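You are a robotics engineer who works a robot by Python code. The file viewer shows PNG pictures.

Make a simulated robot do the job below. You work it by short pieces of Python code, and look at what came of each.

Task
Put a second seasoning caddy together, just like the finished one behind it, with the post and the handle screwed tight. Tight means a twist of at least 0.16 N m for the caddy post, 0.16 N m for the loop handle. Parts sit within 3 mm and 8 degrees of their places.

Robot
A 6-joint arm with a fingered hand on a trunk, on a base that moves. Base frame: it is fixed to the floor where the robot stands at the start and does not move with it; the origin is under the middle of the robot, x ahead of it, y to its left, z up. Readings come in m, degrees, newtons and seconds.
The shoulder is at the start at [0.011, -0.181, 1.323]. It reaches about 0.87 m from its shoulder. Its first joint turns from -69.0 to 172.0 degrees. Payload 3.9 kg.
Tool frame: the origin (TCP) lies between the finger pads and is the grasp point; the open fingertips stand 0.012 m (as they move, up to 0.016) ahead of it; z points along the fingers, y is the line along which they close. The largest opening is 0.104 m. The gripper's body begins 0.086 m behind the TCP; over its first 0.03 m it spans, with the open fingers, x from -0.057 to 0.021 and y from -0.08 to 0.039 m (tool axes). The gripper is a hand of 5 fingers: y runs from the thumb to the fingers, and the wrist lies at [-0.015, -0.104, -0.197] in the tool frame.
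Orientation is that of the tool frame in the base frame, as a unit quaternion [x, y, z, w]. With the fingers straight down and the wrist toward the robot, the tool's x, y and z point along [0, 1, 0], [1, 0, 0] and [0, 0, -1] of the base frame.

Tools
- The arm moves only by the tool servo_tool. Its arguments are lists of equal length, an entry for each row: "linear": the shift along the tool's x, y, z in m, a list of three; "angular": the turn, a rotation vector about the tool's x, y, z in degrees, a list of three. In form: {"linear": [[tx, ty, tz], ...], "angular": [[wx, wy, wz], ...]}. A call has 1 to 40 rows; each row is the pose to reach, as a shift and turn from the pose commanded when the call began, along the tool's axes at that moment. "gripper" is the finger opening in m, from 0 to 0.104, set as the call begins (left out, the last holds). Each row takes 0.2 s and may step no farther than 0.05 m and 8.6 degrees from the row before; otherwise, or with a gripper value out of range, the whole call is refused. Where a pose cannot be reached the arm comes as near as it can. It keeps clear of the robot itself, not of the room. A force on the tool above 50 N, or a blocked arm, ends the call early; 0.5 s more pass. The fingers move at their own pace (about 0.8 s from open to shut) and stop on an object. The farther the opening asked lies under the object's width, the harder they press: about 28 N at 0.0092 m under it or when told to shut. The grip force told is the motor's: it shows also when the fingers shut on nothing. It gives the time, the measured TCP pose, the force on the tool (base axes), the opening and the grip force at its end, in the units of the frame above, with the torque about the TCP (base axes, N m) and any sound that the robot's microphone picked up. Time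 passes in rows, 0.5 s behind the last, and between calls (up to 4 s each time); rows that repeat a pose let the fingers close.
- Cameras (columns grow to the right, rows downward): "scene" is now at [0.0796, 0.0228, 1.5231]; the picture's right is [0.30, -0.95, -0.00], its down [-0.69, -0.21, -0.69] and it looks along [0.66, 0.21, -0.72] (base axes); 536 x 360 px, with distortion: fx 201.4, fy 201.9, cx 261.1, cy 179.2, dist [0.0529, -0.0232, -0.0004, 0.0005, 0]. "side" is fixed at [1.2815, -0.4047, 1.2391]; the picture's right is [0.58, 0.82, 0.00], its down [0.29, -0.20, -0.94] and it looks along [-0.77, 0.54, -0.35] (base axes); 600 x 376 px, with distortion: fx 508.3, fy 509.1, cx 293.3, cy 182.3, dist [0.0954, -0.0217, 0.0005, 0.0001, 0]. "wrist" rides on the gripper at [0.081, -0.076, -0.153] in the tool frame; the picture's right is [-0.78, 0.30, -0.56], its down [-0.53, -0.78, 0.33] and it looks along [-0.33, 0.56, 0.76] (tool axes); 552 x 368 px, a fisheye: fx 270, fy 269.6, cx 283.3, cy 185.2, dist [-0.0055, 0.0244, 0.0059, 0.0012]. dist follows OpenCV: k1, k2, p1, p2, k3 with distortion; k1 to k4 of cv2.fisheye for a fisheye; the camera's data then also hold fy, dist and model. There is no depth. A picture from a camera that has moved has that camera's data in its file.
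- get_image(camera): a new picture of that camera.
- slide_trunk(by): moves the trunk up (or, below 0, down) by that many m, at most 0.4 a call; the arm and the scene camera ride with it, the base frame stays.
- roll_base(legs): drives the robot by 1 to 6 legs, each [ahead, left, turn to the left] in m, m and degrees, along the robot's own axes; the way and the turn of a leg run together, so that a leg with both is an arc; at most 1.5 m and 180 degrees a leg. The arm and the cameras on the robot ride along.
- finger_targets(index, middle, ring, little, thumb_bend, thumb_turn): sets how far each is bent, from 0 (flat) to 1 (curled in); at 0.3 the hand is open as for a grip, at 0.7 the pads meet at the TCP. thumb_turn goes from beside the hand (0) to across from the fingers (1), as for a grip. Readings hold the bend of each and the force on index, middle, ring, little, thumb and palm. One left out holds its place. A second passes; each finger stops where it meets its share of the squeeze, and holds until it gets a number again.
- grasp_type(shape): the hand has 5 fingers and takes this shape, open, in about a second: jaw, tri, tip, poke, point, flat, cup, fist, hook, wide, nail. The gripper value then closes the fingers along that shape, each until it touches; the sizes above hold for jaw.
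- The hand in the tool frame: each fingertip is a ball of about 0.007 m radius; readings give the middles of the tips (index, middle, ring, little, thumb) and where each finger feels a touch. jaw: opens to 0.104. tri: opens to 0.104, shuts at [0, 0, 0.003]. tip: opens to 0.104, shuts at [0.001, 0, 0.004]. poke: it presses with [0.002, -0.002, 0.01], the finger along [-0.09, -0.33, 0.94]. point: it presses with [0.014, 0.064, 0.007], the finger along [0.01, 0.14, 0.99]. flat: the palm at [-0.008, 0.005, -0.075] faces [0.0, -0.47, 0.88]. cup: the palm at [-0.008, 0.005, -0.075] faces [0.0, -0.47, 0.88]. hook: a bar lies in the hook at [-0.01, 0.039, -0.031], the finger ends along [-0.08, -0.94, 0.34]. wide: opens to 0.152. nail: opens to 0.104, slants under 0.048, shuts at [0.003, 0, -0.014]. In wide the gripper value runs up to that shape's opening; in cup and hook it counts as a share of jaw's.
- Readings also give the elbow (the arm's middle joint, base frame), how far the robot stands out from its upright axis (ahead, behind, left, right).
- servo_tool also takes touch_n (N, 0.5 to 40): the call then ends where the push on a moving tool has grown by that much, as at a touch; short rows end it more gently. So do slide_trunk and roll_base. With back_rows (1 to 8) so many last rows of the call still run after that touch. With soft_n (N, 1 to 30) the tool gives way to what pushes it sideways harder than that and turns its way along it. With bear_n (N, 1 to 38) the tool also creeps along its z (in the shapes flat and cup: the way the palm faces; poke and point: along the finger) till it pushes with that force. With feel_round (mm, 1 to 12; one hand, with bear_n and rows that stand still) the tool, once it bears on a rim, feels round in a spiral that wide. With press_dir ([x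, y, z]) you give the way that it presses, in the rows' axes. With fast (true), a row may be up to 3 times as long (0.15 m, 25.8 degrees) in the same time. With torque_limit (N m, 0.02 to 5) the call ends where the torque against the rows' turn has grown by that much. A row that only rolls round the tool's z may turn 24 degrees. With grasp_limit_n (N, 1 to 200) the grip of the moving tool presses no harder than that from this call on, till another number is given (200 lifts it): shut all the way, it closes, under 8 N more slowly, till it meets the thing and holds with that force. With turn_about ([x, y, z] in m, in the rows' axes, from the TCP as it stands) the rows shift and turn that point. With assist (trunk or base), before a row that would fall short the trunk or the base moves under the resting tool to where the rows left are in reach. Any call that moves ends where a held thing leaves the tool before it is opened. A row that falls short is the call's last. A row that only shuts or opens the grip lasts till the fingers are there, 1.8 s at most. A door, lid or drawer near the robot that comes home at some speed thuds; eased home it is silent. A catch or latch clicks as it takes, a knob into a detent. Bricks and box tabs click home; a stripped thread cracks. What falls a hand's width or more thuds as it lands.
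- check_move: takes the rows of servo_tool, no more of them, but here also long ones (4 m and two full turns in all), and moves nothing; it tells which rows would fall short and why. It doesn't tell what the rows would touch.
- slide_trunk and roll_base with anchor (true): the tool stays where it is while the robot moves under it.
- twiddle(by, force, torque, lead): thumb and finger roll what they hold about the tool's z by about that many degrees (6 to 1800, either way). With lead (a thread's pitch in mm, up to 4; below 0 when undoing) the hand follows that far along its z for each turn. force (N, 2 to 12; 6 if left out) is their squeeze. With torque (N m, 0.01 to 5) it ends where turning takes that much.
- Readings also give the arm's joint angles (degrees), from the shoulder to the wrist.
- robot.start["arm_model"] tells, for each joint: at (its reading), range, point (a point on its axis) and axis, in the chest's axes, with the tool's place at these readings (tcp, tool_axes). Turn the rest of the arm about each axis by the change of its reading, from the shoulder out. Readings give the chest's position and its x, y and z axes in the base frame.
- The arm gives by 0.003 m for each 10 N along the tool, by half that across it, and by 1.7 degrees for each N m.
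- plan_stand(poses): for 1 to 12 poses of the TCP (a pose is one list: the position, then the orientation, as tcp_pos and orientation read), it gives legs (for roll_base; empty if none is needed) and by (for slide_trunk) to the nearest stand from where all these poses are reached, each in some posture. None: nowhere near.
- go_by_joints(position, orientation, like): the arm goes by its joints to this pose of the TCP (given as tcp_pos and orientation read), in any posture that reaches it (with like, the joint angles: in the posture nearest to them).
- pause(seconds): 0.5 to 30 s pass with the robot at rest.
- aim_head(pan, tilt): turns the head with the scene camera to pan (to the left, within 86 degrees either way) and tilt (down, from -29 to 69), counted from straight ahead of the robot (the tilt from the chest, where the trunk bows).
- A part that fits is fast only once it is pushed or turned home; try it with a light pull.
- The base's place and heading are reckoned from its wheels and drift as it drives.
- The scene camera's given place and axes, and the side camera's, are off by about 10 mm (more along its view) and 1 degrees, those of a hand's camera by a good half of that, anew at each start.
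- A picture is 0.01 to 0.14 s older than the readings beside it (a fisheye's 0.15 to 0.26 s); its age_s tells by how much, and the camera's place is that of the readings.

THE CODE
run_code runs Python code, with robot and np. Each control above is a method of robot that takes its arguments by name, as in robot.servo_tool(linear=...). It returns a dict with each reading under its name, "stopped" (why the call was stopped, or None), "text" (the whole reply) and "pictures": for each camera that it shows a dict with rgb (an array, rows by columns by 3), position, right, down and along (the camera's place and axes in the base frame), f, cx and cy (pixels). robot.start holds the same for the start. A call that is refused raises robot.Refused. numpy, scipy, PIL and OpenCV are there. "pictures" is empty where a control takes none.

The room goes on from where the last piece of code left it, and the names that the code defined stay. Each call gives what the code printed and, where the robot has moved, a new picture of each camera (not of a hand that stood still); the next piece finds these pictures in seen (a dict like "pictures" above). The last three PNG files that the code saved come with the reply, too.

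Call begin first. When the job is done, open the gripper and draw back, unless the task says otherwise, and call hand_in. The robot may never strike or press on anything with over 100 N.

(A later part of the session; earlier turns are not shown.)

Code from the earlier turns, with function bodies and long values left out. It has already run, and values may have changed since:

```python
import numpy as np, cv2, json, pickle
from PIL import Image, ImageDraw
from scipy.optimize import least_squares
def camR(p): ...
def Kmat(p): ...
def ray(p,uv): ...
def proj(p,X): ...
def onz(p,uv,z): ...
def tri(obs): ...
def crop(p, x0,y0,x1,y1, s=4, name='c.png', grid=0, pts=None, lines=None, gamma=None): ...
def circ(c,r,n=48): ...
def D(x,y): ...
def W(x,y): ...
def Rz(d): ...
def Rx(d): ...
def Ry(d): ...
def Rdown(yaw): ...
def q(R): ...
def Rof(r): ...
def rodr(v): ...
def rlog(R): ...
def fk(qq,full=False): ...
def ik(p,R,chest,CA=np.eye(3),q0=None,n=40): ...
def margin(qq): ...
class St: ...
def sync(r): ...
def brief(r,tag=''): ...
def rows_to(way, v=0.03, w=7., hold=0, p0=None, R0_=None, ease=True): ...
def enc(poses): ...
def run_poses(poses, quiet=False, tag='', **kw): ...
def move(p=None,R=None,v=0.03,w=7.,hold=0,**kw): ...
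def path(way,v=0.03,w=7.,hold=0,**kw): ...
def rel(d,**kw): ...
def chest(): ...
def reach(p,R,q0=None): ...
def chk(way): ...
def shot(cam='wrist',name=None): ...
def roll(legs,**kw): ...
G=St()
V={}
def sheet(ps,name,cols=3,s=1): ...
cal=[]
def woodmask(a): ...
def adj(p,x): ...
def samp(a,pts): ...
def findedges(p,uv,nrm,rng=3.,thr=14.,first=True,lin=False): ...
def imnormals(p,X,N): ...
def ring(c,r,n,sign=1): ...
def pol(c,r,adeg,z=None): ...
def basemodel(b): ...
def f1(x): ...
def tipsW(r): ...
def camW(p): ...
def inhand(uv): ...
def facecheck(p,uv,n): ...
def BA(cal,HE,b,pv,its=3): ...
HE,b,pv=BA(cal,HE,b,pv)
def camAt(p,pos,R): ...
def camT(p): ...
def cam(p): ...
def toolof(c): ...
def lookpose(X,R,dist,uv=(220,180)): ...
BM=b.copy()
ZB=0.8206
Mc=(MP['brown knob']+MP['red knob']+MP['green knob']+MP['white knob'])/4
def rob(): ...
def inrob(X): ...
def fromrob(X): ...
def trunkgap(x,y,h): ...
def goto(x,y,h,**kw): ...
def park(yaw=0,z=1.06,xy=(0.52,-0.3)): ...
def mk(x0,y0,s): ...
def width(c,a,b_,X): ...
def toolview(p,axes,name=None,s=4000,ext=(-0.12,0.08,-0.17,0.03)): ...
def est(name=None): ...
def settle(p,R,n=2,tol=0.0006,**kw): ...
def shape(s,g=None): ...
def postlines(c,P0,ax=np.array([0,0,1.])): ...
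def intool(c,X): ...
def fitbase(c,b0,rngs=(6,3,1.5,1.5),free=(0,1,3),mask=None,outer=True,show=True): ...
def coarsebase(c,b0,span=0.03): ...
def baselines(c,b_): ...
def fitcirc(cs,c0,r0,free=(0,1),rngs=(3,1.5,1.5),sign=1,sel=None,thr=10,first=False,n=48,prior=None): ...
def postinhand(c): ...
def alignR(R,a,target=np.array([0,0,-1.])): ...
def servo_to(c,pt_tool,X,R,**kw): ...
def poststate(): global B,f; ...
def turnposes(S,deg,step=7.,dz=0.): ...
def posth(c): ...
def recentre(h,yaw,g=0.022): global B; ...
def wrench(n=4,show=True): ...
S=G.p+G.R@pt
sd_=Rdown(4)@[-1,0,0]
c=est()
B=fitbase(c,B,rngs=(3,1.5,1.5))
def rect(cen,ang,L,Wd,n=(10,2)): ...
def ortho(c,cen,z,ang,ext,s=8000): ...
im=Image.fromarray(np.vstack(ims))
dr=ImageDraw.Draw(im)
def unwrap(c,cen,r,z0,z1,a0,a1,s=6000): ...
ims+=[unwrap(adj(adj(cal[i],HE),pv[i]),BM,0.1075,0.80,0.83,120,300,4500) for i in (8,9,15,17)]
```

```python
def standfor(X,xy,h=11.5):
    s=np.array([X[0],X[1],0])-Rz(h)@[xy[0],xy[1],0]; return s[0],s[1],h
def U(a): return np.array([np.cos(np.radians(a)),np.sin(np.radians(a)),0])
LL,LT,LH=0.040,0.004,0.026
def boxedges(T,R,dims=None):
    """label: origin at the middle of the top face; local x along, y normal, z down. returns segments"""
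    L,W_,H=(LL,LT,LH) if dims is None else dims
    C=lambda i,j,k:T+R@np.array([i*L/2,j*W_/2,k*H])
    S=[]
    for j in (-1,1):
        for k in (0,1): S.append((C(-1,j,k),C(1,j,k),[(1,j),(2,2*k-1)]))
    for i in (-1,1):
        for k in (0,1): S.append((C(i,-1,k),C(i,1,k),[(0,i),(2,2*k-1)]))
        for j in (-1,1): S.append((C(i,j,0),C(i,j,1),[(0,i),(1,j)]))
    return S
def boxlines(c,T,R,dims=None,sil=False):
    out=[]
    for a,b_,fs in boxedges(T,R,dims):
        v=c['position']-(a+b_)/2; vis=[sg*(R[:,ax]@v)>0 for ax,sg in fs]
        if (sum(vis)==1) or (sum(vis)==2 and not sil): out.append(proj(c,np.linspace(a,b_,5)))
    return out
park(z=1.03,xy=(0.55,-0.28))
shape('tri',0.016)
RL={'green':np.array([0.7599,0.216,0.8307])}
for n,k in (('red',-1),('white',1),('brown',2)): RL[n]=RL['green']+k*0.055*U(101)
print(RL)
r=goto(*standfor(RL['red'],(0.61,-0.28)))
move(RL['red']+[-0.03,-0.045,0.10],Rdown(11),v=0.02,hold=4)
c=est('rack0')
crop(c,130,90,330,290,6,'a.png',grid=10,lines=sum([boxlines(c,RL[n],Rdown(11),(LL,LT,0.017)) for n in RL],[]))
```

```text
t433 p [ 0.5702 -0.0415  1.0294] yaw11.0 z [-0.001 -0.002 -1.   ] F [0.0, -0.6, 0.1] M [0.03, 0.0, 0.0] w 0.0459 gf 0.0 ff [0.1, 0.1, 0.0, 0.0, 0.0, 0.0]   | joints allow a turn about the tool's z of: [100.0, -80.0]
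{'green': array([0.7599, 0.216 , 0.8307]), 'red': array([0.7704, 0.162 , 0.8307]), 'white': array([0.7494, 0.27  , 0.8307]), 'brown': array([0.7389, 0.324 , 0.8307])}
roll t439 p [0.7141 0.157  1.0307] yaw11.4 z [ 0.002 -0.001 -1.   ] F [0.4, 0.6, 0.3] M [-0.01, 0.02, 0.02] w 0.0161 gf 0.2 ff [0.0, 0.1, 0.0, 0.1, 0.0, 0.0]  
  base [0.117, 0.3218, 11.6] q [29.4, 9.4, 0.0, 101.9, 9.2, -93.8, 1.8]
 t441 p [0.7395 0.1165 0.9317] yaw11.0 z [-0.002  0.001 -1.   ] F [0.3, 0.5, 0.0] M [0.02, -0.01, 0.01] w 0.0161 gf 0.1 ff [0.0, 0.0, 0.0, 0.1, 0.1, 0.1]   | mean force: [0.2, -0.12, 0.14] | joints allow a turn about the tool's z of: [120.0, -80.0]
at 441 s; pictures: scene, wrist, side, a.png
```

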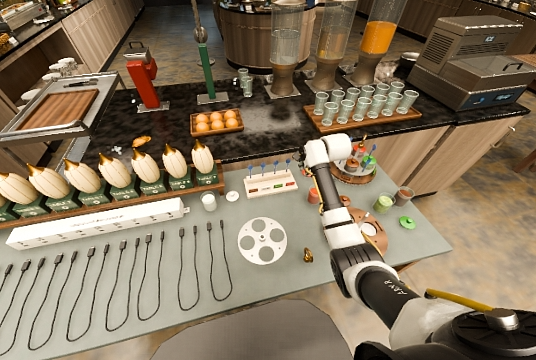

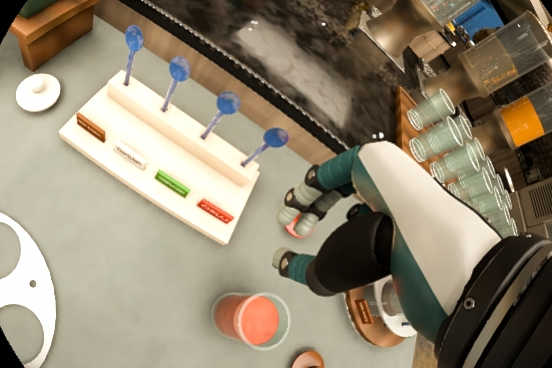

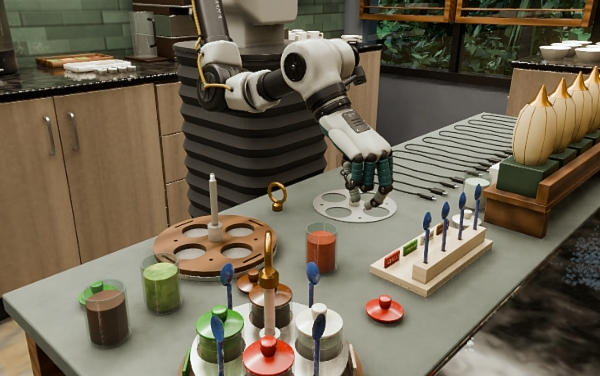

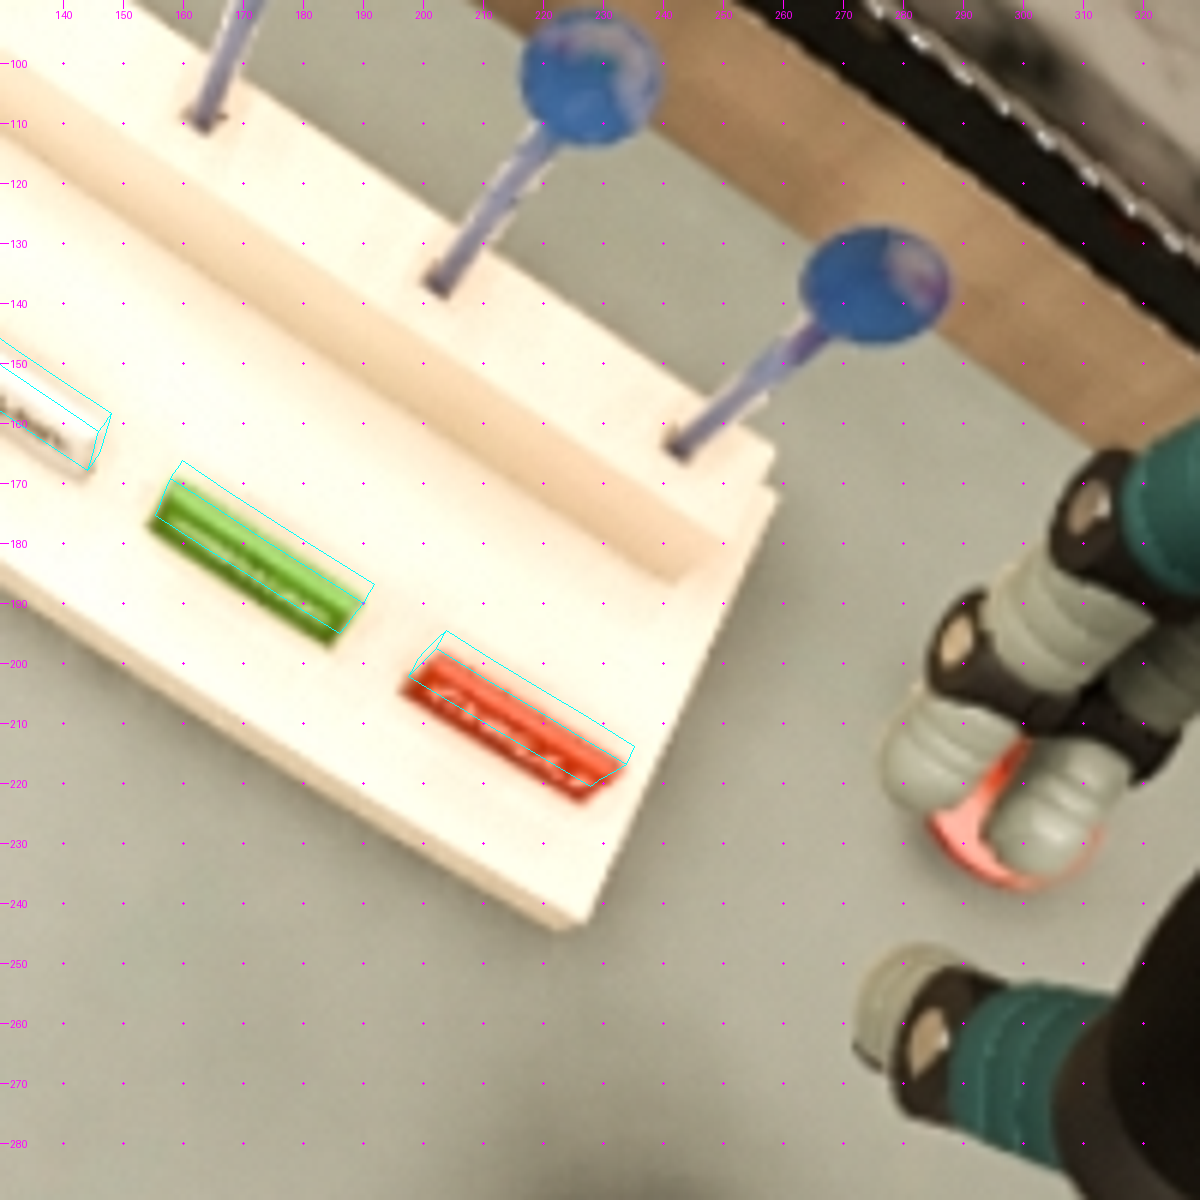

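```python
def boxpts(c,T,R,dims,which=None,step=0.0015):
    """sample points on silhouette edges; returns local params"""
    out=[]
    for idx,(a,b_,fs) in enumerate(boxedges(T,R,dims)):
        v=c['position']-(a+b_)/2; vis=[sg*(R[:,ax]@v)>0 for ax,sg in fs]
        if sum(vis)!=1: continue
        ln=np.linalg.norm(b_-a); n=max(1,int(ln/step)-1)
        for s_ in (np.arange(n)+1)/(n+1): out.append((idx,s_))
    return out
def boxX(T,R,dims,ids):
    S=boxedges(T,R,dims); A_=np.array([S[i][0] for i,s_ in ids]); B_=np.array([S[i][1] for i,s_ in ids]); s_=np.array([s_ for i,s_ in ids])[:,None]
    return A_+(B_-A_)*s_,(B_-A_)
def colour(name,c):
    r_,g_,b_=c[:,0],c[:,1],c[:,2]
    if name=='red': return (r_>1.6*g_)&(r_>60)&(g_-b_<0.28*r_)|((r_>200)&(r_-g_>80))
    if name=='green': return (g_>r_*1.1)&(g_>b_*1.4)
    if name=='brown': return (r_>1.3*g_)&(r_>1.8*b_)
    return np.ones(len(c),bool)
def fitbox(cs,T,R,dims,name,sig=(3,3,1e-3,1e-3,1e-3,3,1e-3,1e-3,1e-3),rngs=(5,2.5,1.5,1.5),sel=None,thr=10,dbg=False):
    """x: shift mm along local axes, turn deg about local axes, dims mm"""
    if isinstance(cs,dict): cs=[cs]
    sig=np.array(sig,float); x=np.zeros(9)
    def ap(x): return T+R@x[:3]/1000,R@rodr(np.radians(x[3:6])),np.array(dims)+x[6:]/1000
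    for rng in rngs:
        D=[]
        for c in cs:
            T1,R1,d1=ap(x); ids=boxpts(c,T1,R1,d1); X,t=boxX(T1,R1,d1,ids)
            uv=proj(c,X); tt=proj(c,X+t*1e-3)-uv; n=np.c_[tt[:,1],-tt[:,0]]; n/=np.linalg.norm(n,axis=1,keepdims=True)
            n*=np.sign((n*(uv-proj(c,T1+R1[:,2]*d1[2]/2))).sum(1))[:,None]
            off,ok=findedges(c,uv,n,rng=rng,thr=thr,first=False); e=uv+n*off[:,None]
            a=c['rgb'].astype(float); ok&=colour(name,samp(a,e-1.5*n))
            if sel is not None: ok&=sel(c,X,uv,n)
            D.append((c,[i for i,o in zip(ids,ok) if o],e[ok],n[ok]))
        def f(y):
            T1,R1,d1=ap(y*sig); out=[]
            for c,ids,e,n in D:
                if not ids: continue
                rr=((proj(c,boxX(T1,R1,d1,ids)[0])-e)*n).sum(1)/max(0.3,rng/5); out.append(np.sign(rr)*np.sqrt(np.log1p(rr**2)))
            return np.concatenate(out+[y])
        s=least_squares(f,x/sig); x=s.x*sig
    info=(len(s.fun)-9,int((np.abs(s.fun[:-9])<1).sum()))
    if dbg: return ap(x)+(info,x,D)
    return ap(x)+(info,x)
T,Rl,d_,info,x=fitbox(c,RL['red'],Rdown(11),(LL,LT,0.017),'red'); print(T,info,x)
move(T+[0,0,0.03]-0.005*U(11),Rdown(11),v=0.012,hold=4)
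c1=est('rack1')
T,Rl,d_,info,x=fitbox([c,c1],T,Rl,(LL,LT,0.017),'red',sig=(3,3,2,1e-3,1e-3,3,1,1,1)); print(T,d_,info,x)
crop(c1,220,190,330,290,10,'a.png',grid=10,lines=boxlines(c1,T,Rl,d_))
print(fitbox([cam(V[k]) for k in ('l1','l2','l3','l4','l5','l6')],RL['green'],Rdown(11),(LL,LT,0.017),'green',sig=(3,3,2,1,1,3,1,1,1),rngs=(2,1.5,1.5)))
```

```text
[0.7665 0.1614 0.8307] (72, 55) [ 0.1109 -3.8985  0.      0.      0.      0.0367 -0.      0.      0.    ]
 t444 p [0.7613 0.16   0.8609] yaw11.0 z [-0.002  0.001 -1.   ] F [-0.2, 0.7, -0.1] M [0.0, 0.01, -0.01] w 0.0161 gf 0.0 ff [0.0, 0.0, 0.0, 0.0, 0.0, 0.0]   | mean force: [-0.16, 0.13, -0.01] | joints allow a turn about the tool's z of: [90.0, -60.0]
[0.7665 0.1611 0.832 ] [0.0388 0.0037 0.0186] (131, 125) [-0.2102 -0.1184 -1.2508  0.      0.      0.6251 -1.2005 -0.2934  1.5772]
(array([0.7593, 0.2162, 0.8298]), array([[-0.1977,  0.9796, -0.0372],
       [ 0.9801,  0.1981,  0.0088],
       [ 0.016 , -0.0347, -0.9993]]), array([0.0391, 0.0043, 0.0164]), (377, 229), array([ 0.2588, -0.5291,  0.8712,  1.9918,  0.91  , -0.4192, -0.8676,  0.3262, -0.604 ]))
at 444 s; pictures: scene, wrist, side, a.png
```

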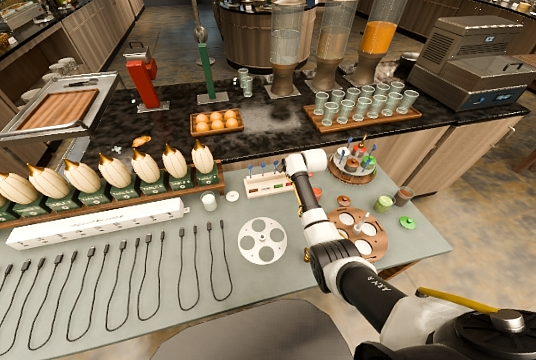

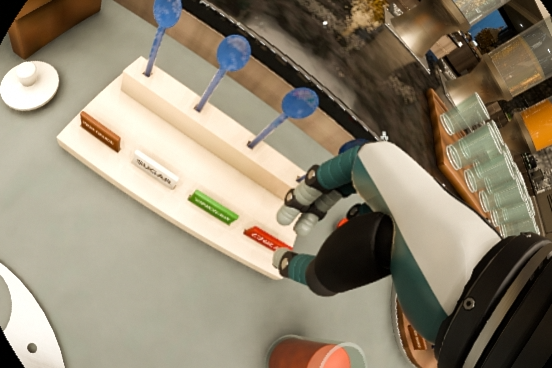

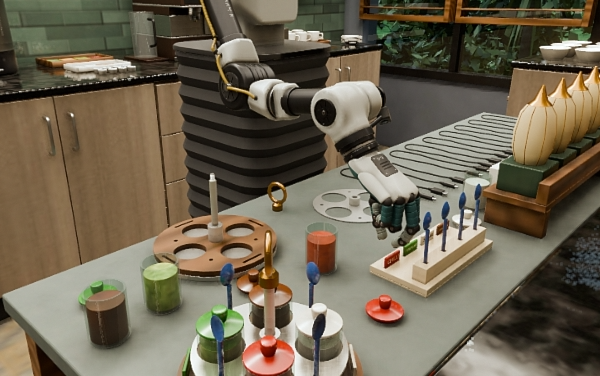

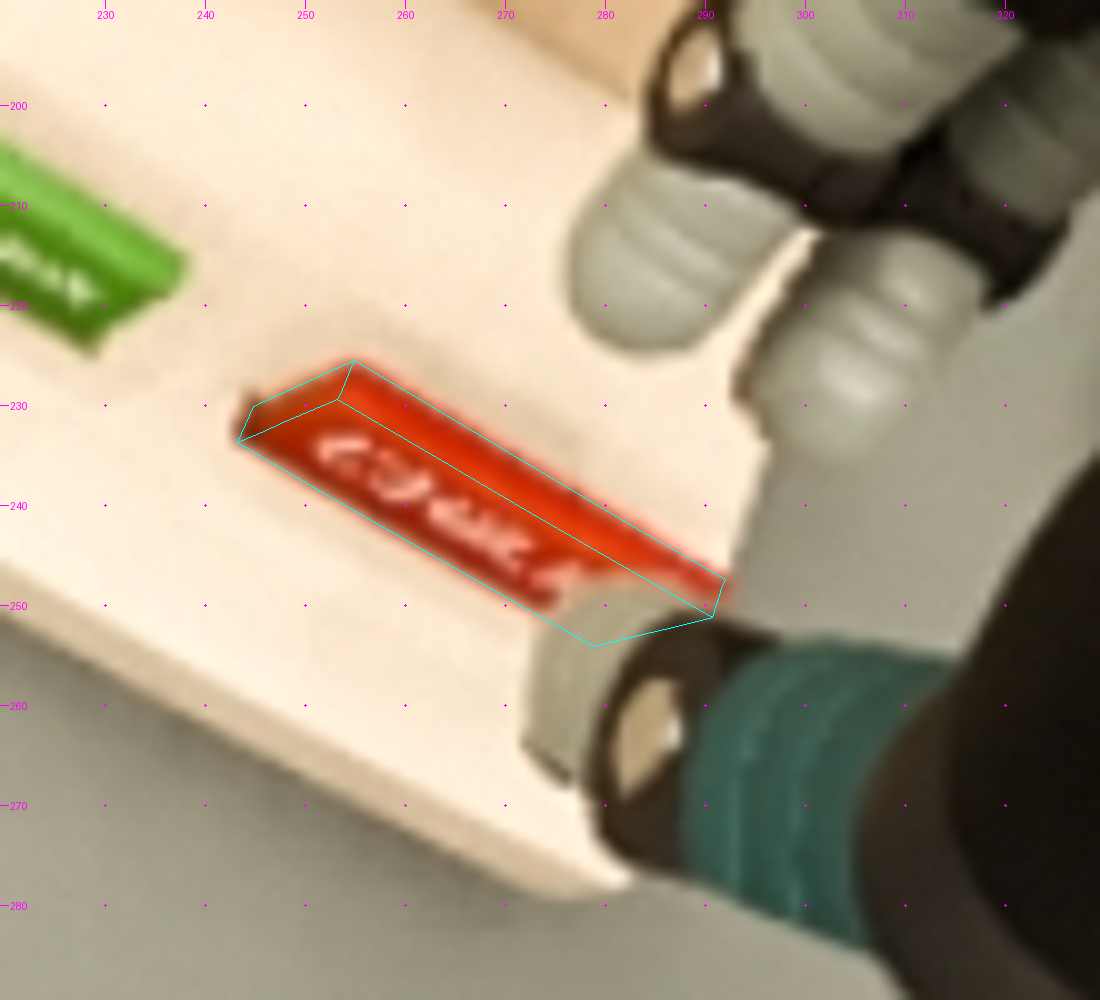

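```python
LL=0.0395
def yawof(R): return np.degrees(np.arctan2(R[1,1],R[0,1]))
ptL=np.array([0.,-0.0005,0.0037])
T,Rl,d_,info,x=fitbox(c1,np.r_[T[:2],0.831],Rdown(11.2),(LL,LT,0.018),'red',sig=(3,3,1e-3,1e-3,1e-3,.5,1e-3,1e-3,1e-3)); print(T,yawof(Rl),info)
Rg=Rdown(11.2)
servo_to(c1,ptL,T+[0,0,0.011],Rg,gripper=0.012,hold=4)
c=est(); T,Rl,d_,info,x=fitbox(c,T,Rl,d_,'red',sig=(3,3,1e-3,1e-3,1e-3,.5,1e-3,1e-3,1e-3),rngs=(2.5,1.5,1.5)); print(T,info,intool(c,T)*1000)
servo_to(c,ptL,T+[0,0,-0.0065],Rg,v=0.003,hold=4,touch_n=2.5,quiet=False)
c=est(); T,Rl,d_,info,x=fitbox(c,T,Rl,d_,'red',sig=(3,3,1e-3,1e-3,1e-3,.5,1e-3,1e-3,1e-3),rngs=(2.5,1.5,1.5)); print(T,info,intool(c,T)*1000)
crop(c,240,190,330,290,10,'a.png',grid=10,lines=boxlines(c,T,Rl,d_))
s=shot('side'); crop(s,340,170,460,290,8,'b.png',grid=10)
```

```text
[0.767  0.1605 0.831 ] 10.596168008483476 (59, 57)
[0.7665 0.1601 0.831 ] (45, 43) [-0.0946  0.4672 15.7505]
 t448 p [0.7676 0.1601 0.8266] yaw11.4 z [ 0.004 -0.001 -1.   ] F [-0.3, -0.2, -0.3] M [0.01, -0.01, 0.0] w 0.0102 gf 0.0 ff [0.0, 0.1, 0.0, 0.0, 0.1, 0.0]   | mean force: [0.12, 0.28, 0.1] | joints allow a turn about the tool's z of: [80.0, -50.0]
[0.7663 0.1614 0.831 ] (57, 45) [ 1.1722 -0.7698 -4.9663]
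at 448 s; pictures: scene, wrist, side, a.png, b.png
```

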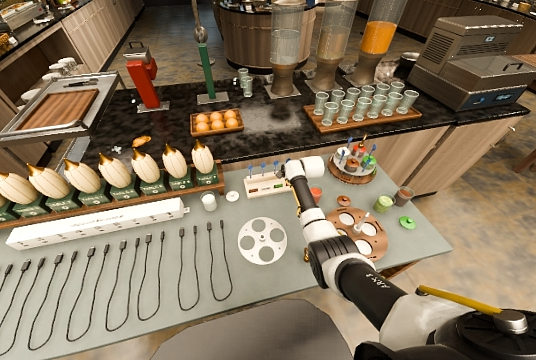

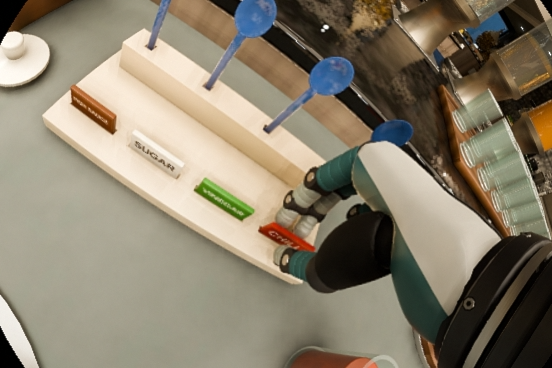

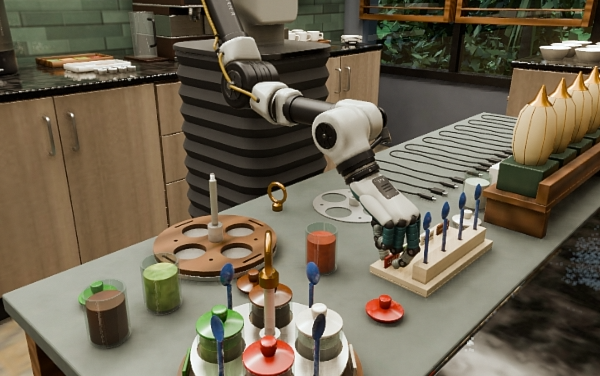

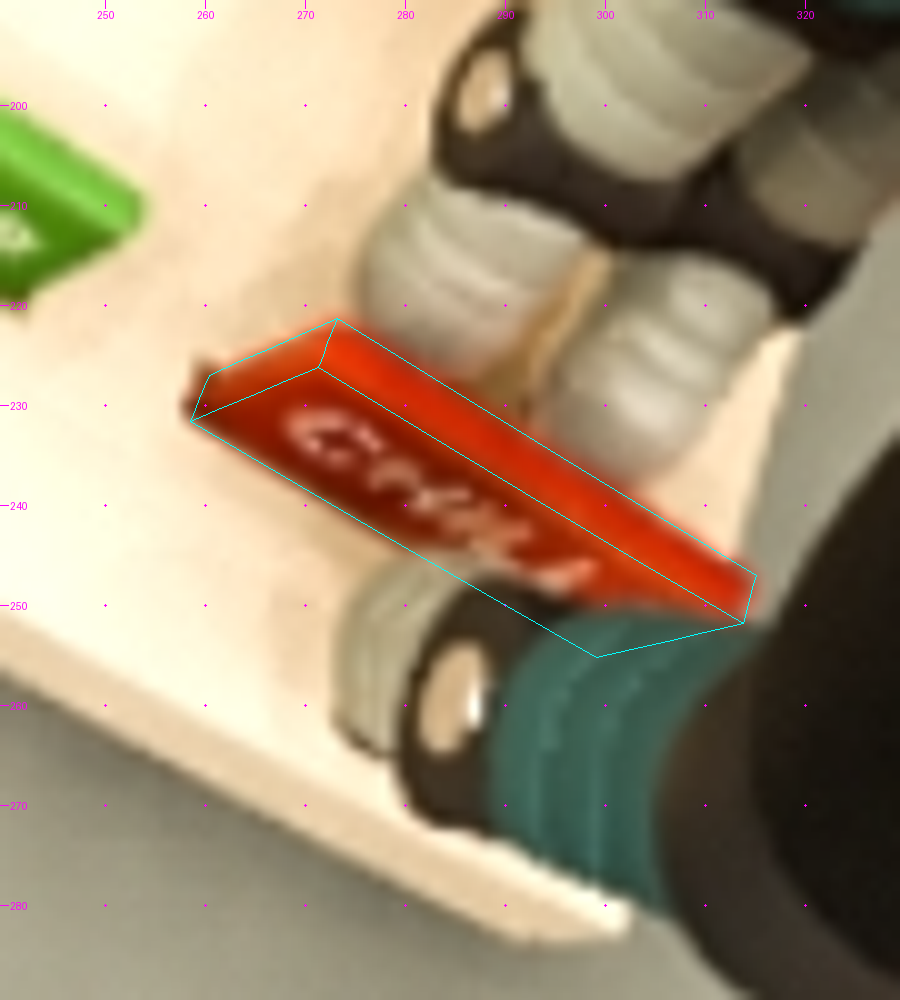

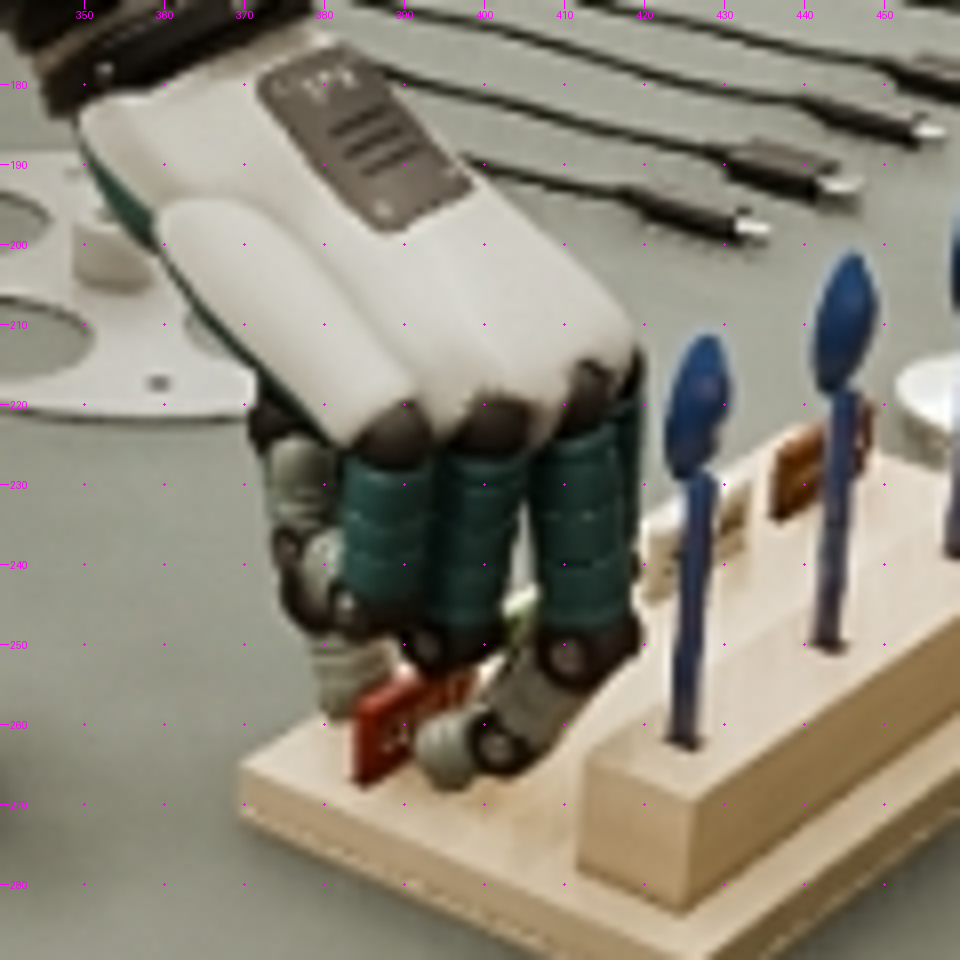

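```python
move(G.p+[0,0,0.001]+G.R@[0.0005,0,0],hold=2,quiet=True)
r=move(gripper=0.0,grasp_limit_n=7,hold=8); print(r['fingertips'])
c=est(); T,Rl,d_,info,x=fitbox(c,T,Rl,d_,'red',sig=(3,3,1e-3,1e-3,1e-3,.5,1e-3,1e-3,1e-3),rngs=(2.5,1.5,1.5)); print(T,info,intool(c,T)*1000)
Tt=intool(c,T); i0=crop(c,240,200,330,275,8,None,grid=10,lines=boxlines(c,T,Rl,d_))
r=rel([0,0,0.016],v=0.002,hold=4); print(r['fingertips'])
c=est(); ct=camT(c)
sheet([i0,crop(c,240,200,330,275,8,None,grid=10,lines=boxlines(ct,Tt,np.eye(3),(LL,LT,LH)))],'a.png',2)
s=shot('side'); crop(s,360,210,430,280,12,'b.png',grid=10)
```

```text
t450 p [0.7676 0.1598 0.8276] yaw11.4 z [ 0.004 -0.001 -1.   ] F [0.0, -0.2, -0.7] M [0.01, 0.02, 0.02] w 0.0009 gf 7.2 ff [3.6, 2.4, 0.1, 0.0, 6.2, 0.0]   | mean force: [-0.17, 0.15, -0.06] | touch: [[0.0094, 0.0019, 0.0034], [-0.0084, 0.0019, 0.003], None, None, [0.0005, -0.0025, 0.0029]] | joints allow a turn about the tool's z of: [80.0, -50.0]
[[0.0086, 0.0075, 0.0039], [-0.0092, 0.007, 0.0031], [-0.0248, -0.005, -0.0653], [-0.037, -0.0065, -0.0697], [0.0006, -0.0077, 0.0026]]
[0.7675 0.1596 0.831 ] (40, 28) [-0.7679  0.2725 -3.4592]
 t453 p [0.7674 0.1614 0.8437] yaw11.4 z [ 0.004 -0.001 -1.   ] F [0.5, 1.0, 0.2] M [-0.01, -0.05, -0.02] w 0.0005 gf 7.0 ff [3.5, 3.0, 0.0, 0.1, 6.6, 0.0]   | mean force: [-0.01, -0.01, -0.01] | touch: [[0.0082, 0.0014, 0.004], [-0.0092, 0.0013, 0.0031], None, None, [-0.0001, -0.0015, 0.0025]] | joints allow a turn about the tool's z of: [80.0, -50.0]
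[[0.0086, 0.0075, 0.0039], [-0.0089, 0.0072, 0.0036], [-0.0258, -0.0044, -0.0653], [-0.0366, -0.0049, -0.0709], [0.0006, -0.0077, 0.0026]]
at 453 s; pictures: scene, wrist, side, a.png, b.png
```

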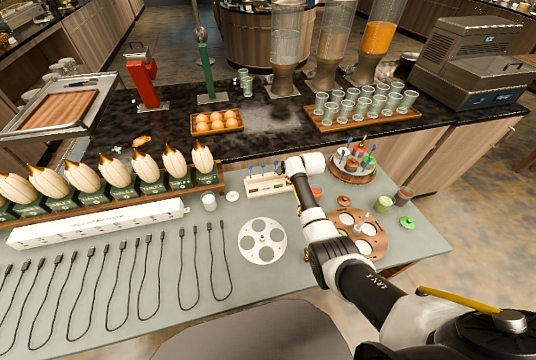

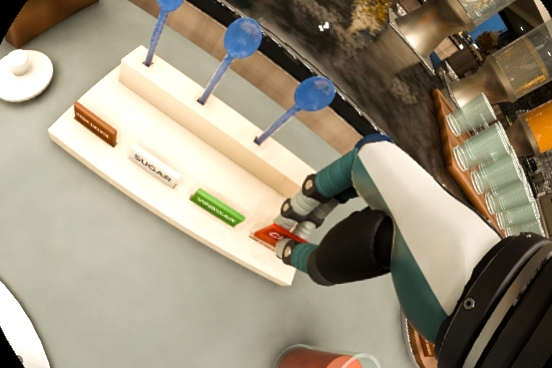

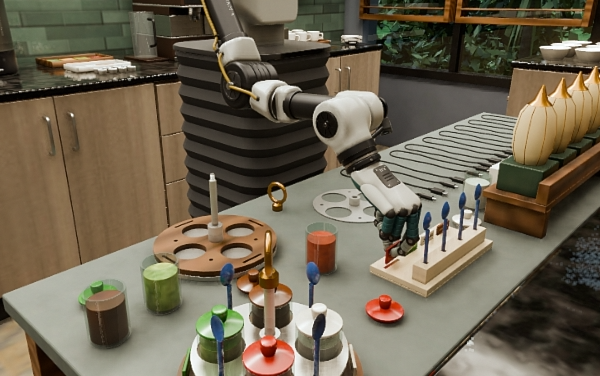

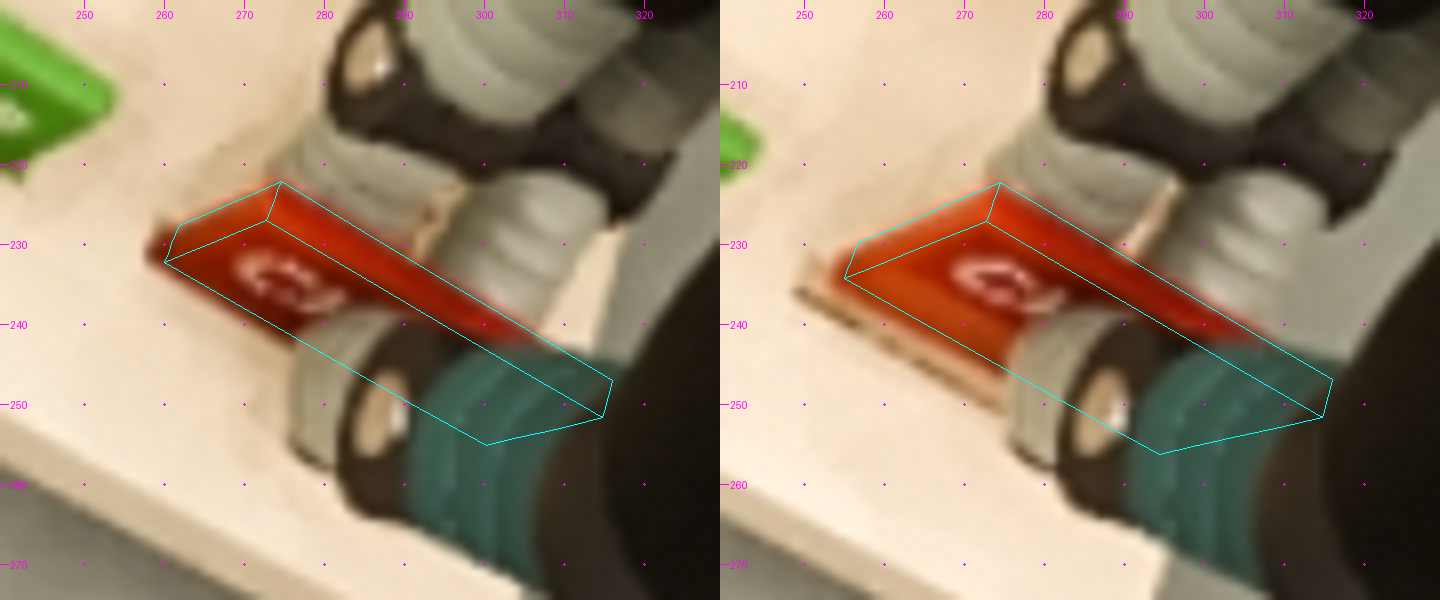

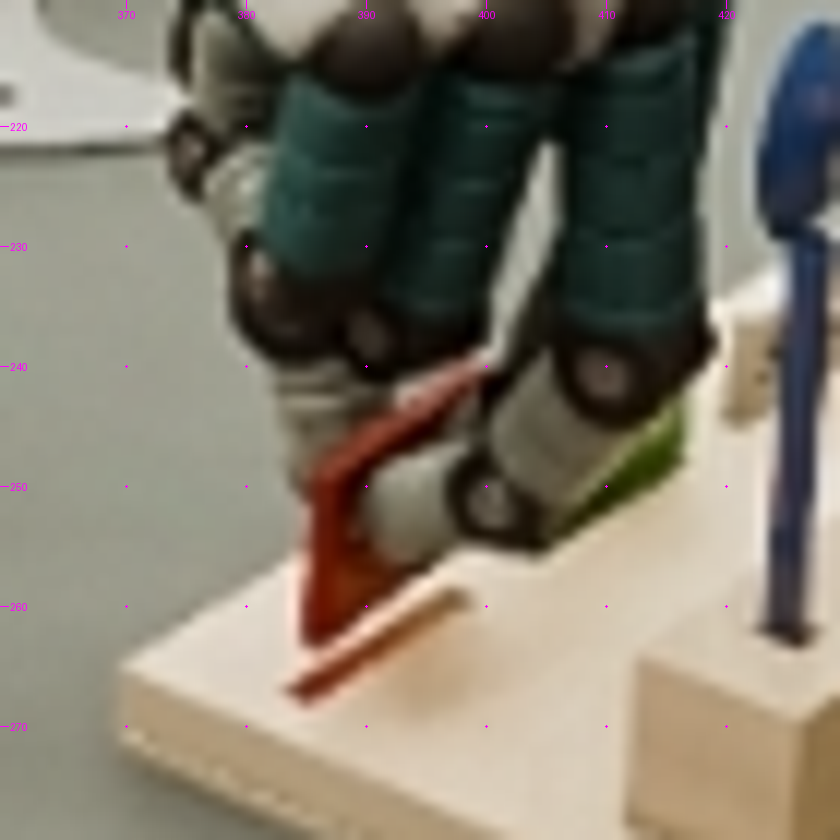

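```python
RS=0.0957
def slotpose(B,k,flip=False):
    a=B[3]+90*k; return pol(B[:3],RS,a),a
def slotlines(c,B,k):
    S,a=slotpose(B,k); u=U(a); t=U(a+90)
    P_=[S+i*t*0.0205+j*u*0.0025 for i,j in ((1,1),(1,-1),(-1,-1),(-1,1),(1,1))]
    return [proj(c,np.linspace(P_[i],P_[i+1],4)) for i in range(4)]
def relocate(pos,yaw):
    global B
    move(pos,Rdown(yaw),v=0.025,hold=4,quiet=True)
    c=est(); B=fitbase(c,coarsebase(c,B,0.024)); return c
rel(-0.012*U(11)+[0,0,0.01],v=0.005,quiet=True); rel([0,0,0.17],v=0.02,quiet=True)
park(z=1.03,xy=(0.55,-0.28))
r=goto(*standfor(B,(0.49,-0.28)))
c=relocate(B[:3]+[0.03,-0.07,0.18],11)
S,a=slotpose(B,0)
path([(S+[0,0,0.18],Rdown(a)),(S+[0,0,0.06],Rdown(a))],v=0.015,hold=4,touch_n=4)
c=est(); B=fitbase(c,B,rngs=(3,1.5,1.5)); ct=camT(c)
Tt,Rt,dd,info,x=fitbox(ct,Tt,np.eye(3),(LL,LT,0.027),'red',sig=(1,.5,1,4,2,1.5,.01,.01,1),rngs=(2.5,1.5,1.5)); print(Tt*1000,np.degrees(rlog(Rt)),dd,info)
crop(c,220,200,330,285,10,'a.png',grid=10,lines=boxlines(ct,Tt,Rt,dd)+slotlines(c,B,0))
s=shot('side'); crop(s,200,180,300,280,9,'b.png',grid=10)
```

```text
t458 p [0.7091 0.1563 1.0295] yaw11.4 z [-0.003 -0.    -1.   ] F [0.2, -0.2, -0.5] M [0.01, -0.01, -0.04] w 0.0001 gf 6.6 ff [3.4, 2.7, 0.0, 0.1, 6.1, 0.0]   | touch: [[0.0092, 0.002, 0.0051], [-0.0089, 0.0021, 0.0041], None, None, [0.0001, -0.0026, 0.0033]] | joints allow a turn about the tool's z of: [100.0, -80.0]
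roll t460 p [ 0.584  -0.0381  1.0307] yaw11.3 z [-0.003  0.005 -1.   ] F [0.3, -0.6, -1.3] M [0.03, -0.03, 0.0] w 0.0001 gf 7.0 ff [3.5, 2.6, 0.0, 0.1, 6.1, 0.0]   | touch: [[0.0088, 0.0021, 0.0032], [-0.0093, 0.0016, 0.0041], None, None, [0.0008, -0.002, 0.0028]]
  base [-0.0073, 0.1253, 11.4] q [29.0, 9.4, 0.0, 102.6, 9.3, -94.2, 2.1]
base [ 0.531  -0.0448  0.8206 11.2245] n 217 med res 0.25 inl 176
 t472 p [ 0.6253 -0.0263  0.881 ] yaw11.3 z [-0.001 -0.004 -1.   ] F [0.0, 0.4, -0.2] M [0.01, -0.03, -0.03] w 0.0013 gf 7.3 ff [3.2, 3.2, 0.0, 0.1, 6.5, 0.0]   | mean force: [0.02, 0.2, -0.39] | touch: [[0.0089, 0.0012, 0.0037], [-0.0094, 0.0011, 0.003], None, None, [-0.0008, -0.0039, 0.0038]] | joints allow a turn about the tool's z of: [100.0, -70.0]
base [ 0.5299 -0.045   0.8206 11.2075] n 116 med res 0.14 inl 109
[-0.8137  0.369  -3.6908] [ 3.6424 -0.8709  0.212 ] [0.0395 0.004  0.0271] (52, 43)
at 472 s; pictures: scene, wrist, side, a.png, b.png
```

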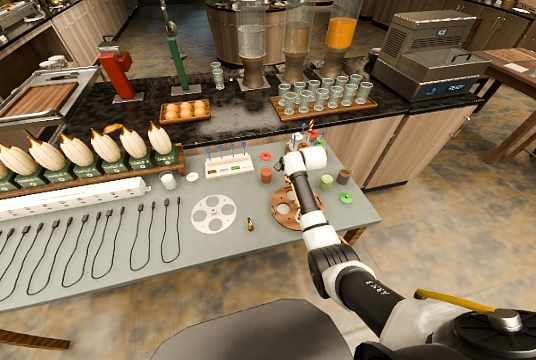

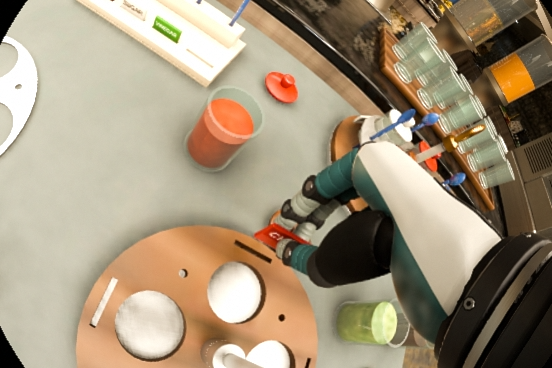

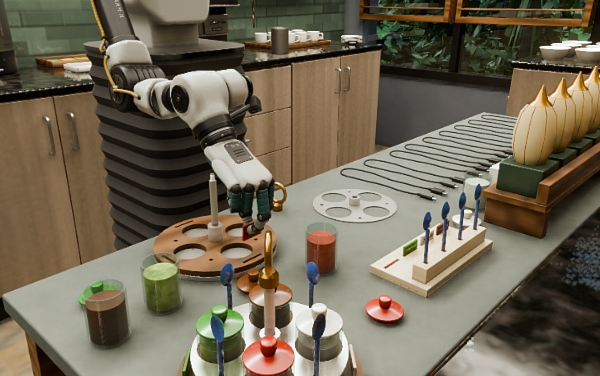

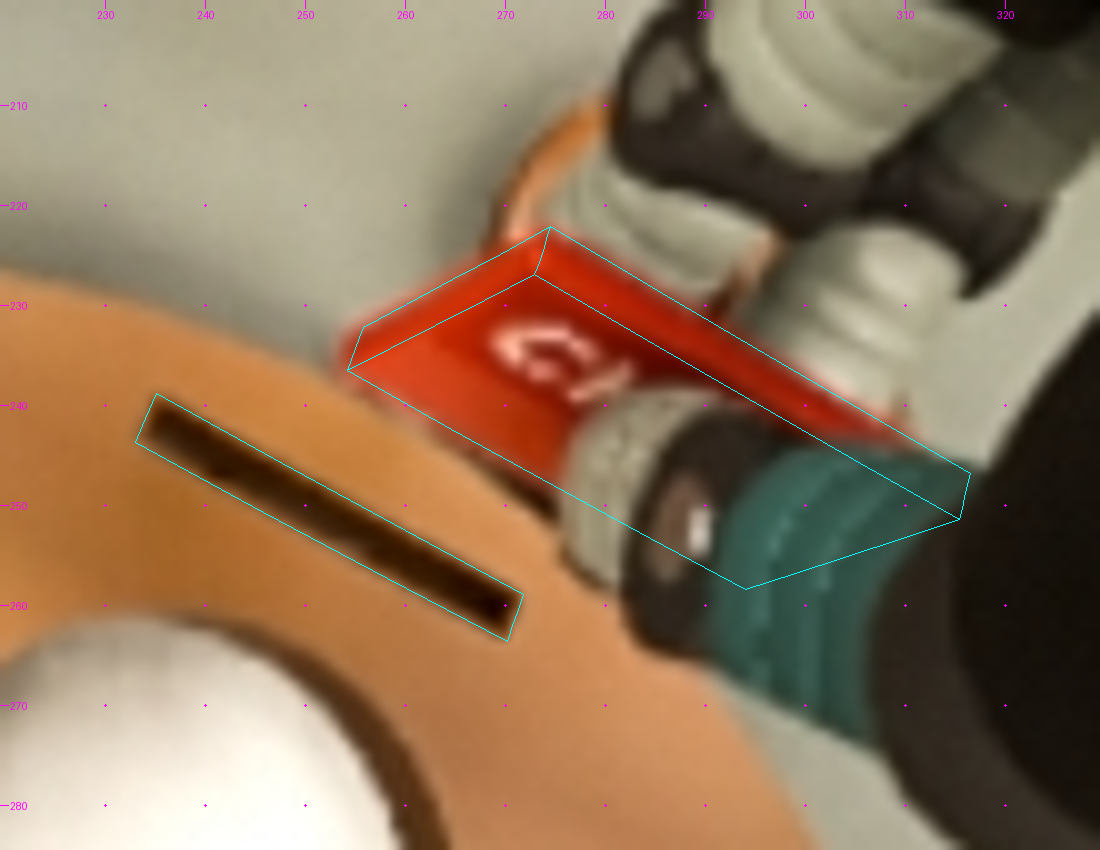

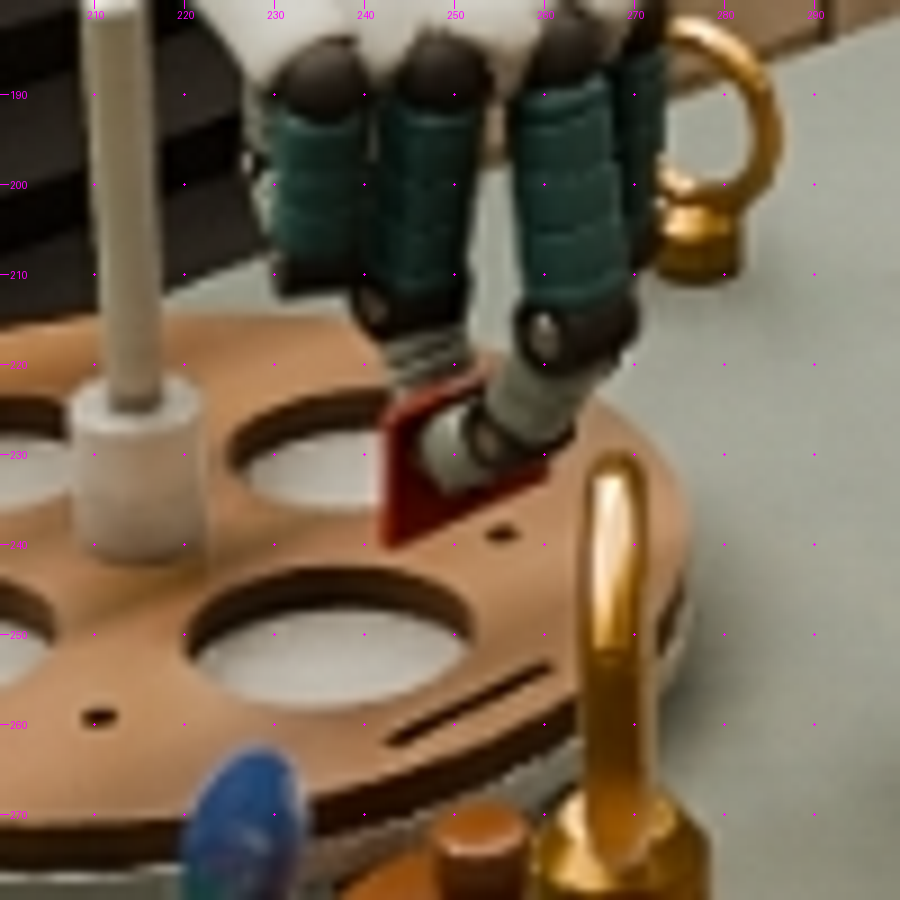

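```python
LH=0.027
def labelstate(name,k,Tt,Rt,rngs=(1.5,1.5),refit=True):
    global B
    c=est(); B=fitbase(c,B,rngs=(3,1.5,1.5),show=False); ct=camT(c)
    if refit: Tt,Rt,dd,info,x=fitbox(ct,Tt,Rt,(LL,LT,LH),name,sig=(.5,.3,.3,2,1,.7,.01,.01,.01),rngs=rngs)
    else: info=None
    S,a=slotpose(B,k); bot=Tt+Rt[:,2]*LH; Rw=c['tR']@Rt
    if abs((yawof(Rw)-a+180)%360-180)>90: a=a+180
    Rs=Rdown(a); e=(c['tp']+c['tR']@bot-S)@Rs
    print('inhand',(Tt*1000).round(1),np.degrees(rlog(Rt)).round(1),info,'| bottom-slot (along,across,down) mm',(e*1000).round(2),'rot',np.degrees(rlog(Rs.T@Rw)).round(1))
    return c,Tt,Rt,bot,S,Rs,e
def labelpics(c,k,Tt,Rt):
    crop(c,235,205,325,275,12,'a.png',grid=10,lines=boxlines(camT(c),Tt,Rt,(LL,LT,LH))+slotlines(c,B,k))
    s=shot('side'); u=proj(V['s_side'],slotpose(B,k)[0]); crop(s,u[0]-35,u[1]-45,u[0]+35,u[1]+20,12,'b.png',grid=10)
for gap in (0.006,0.0025,0.0025):
    c,Tt,Rt,bot,S,Rs,e=labelstate('red',0,Tt,Rt)
    servo_to(c,bot,S+[0,0,gap],Rs@Rt.T,v=0.005,hold=4,touch_n=3)
c,Tt,Rt,bot,S,Rs,e=labelstate('red',0,Tt,Rt); labelpics(c,0,Tt,Rt)
```

```text
inhand [-0.8  0.4 -3.7] [ 3.8 -0.9  0.2] (52, 44) | bottom-slot (along,across,down) mm [ -0.83   0.18 -36.75] rot [ 3.8 -1.1  0.2]
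inhand [-0.6  0.4 -3.7] [ 4.6  0.1 -0.4] (51, 46) | bottom-slot (along,across,down) mm [-0.03 -0.48 -4.23] rot [ 0.8  0.9 -0.7]
inhand [-0.6  0.4 -3.7] [ 4.7  0.4 -0.6] (52, 48) | bottom-slot (along,across,down) mm [ 0.79 -0.08 -3.27] rot [0.2 0.5 0. ]
inhand [-0.8  0.5 -3.8] [ 6.2  0.3 -2.7] (54, 44) | bottom-slot (along,across,down) mm [-0.53 -0.64 -2.43] rot [ 1.3 -0.2 -2.1]
at 477 s; pictures: scene, wrist, side, a.png, b.png
```

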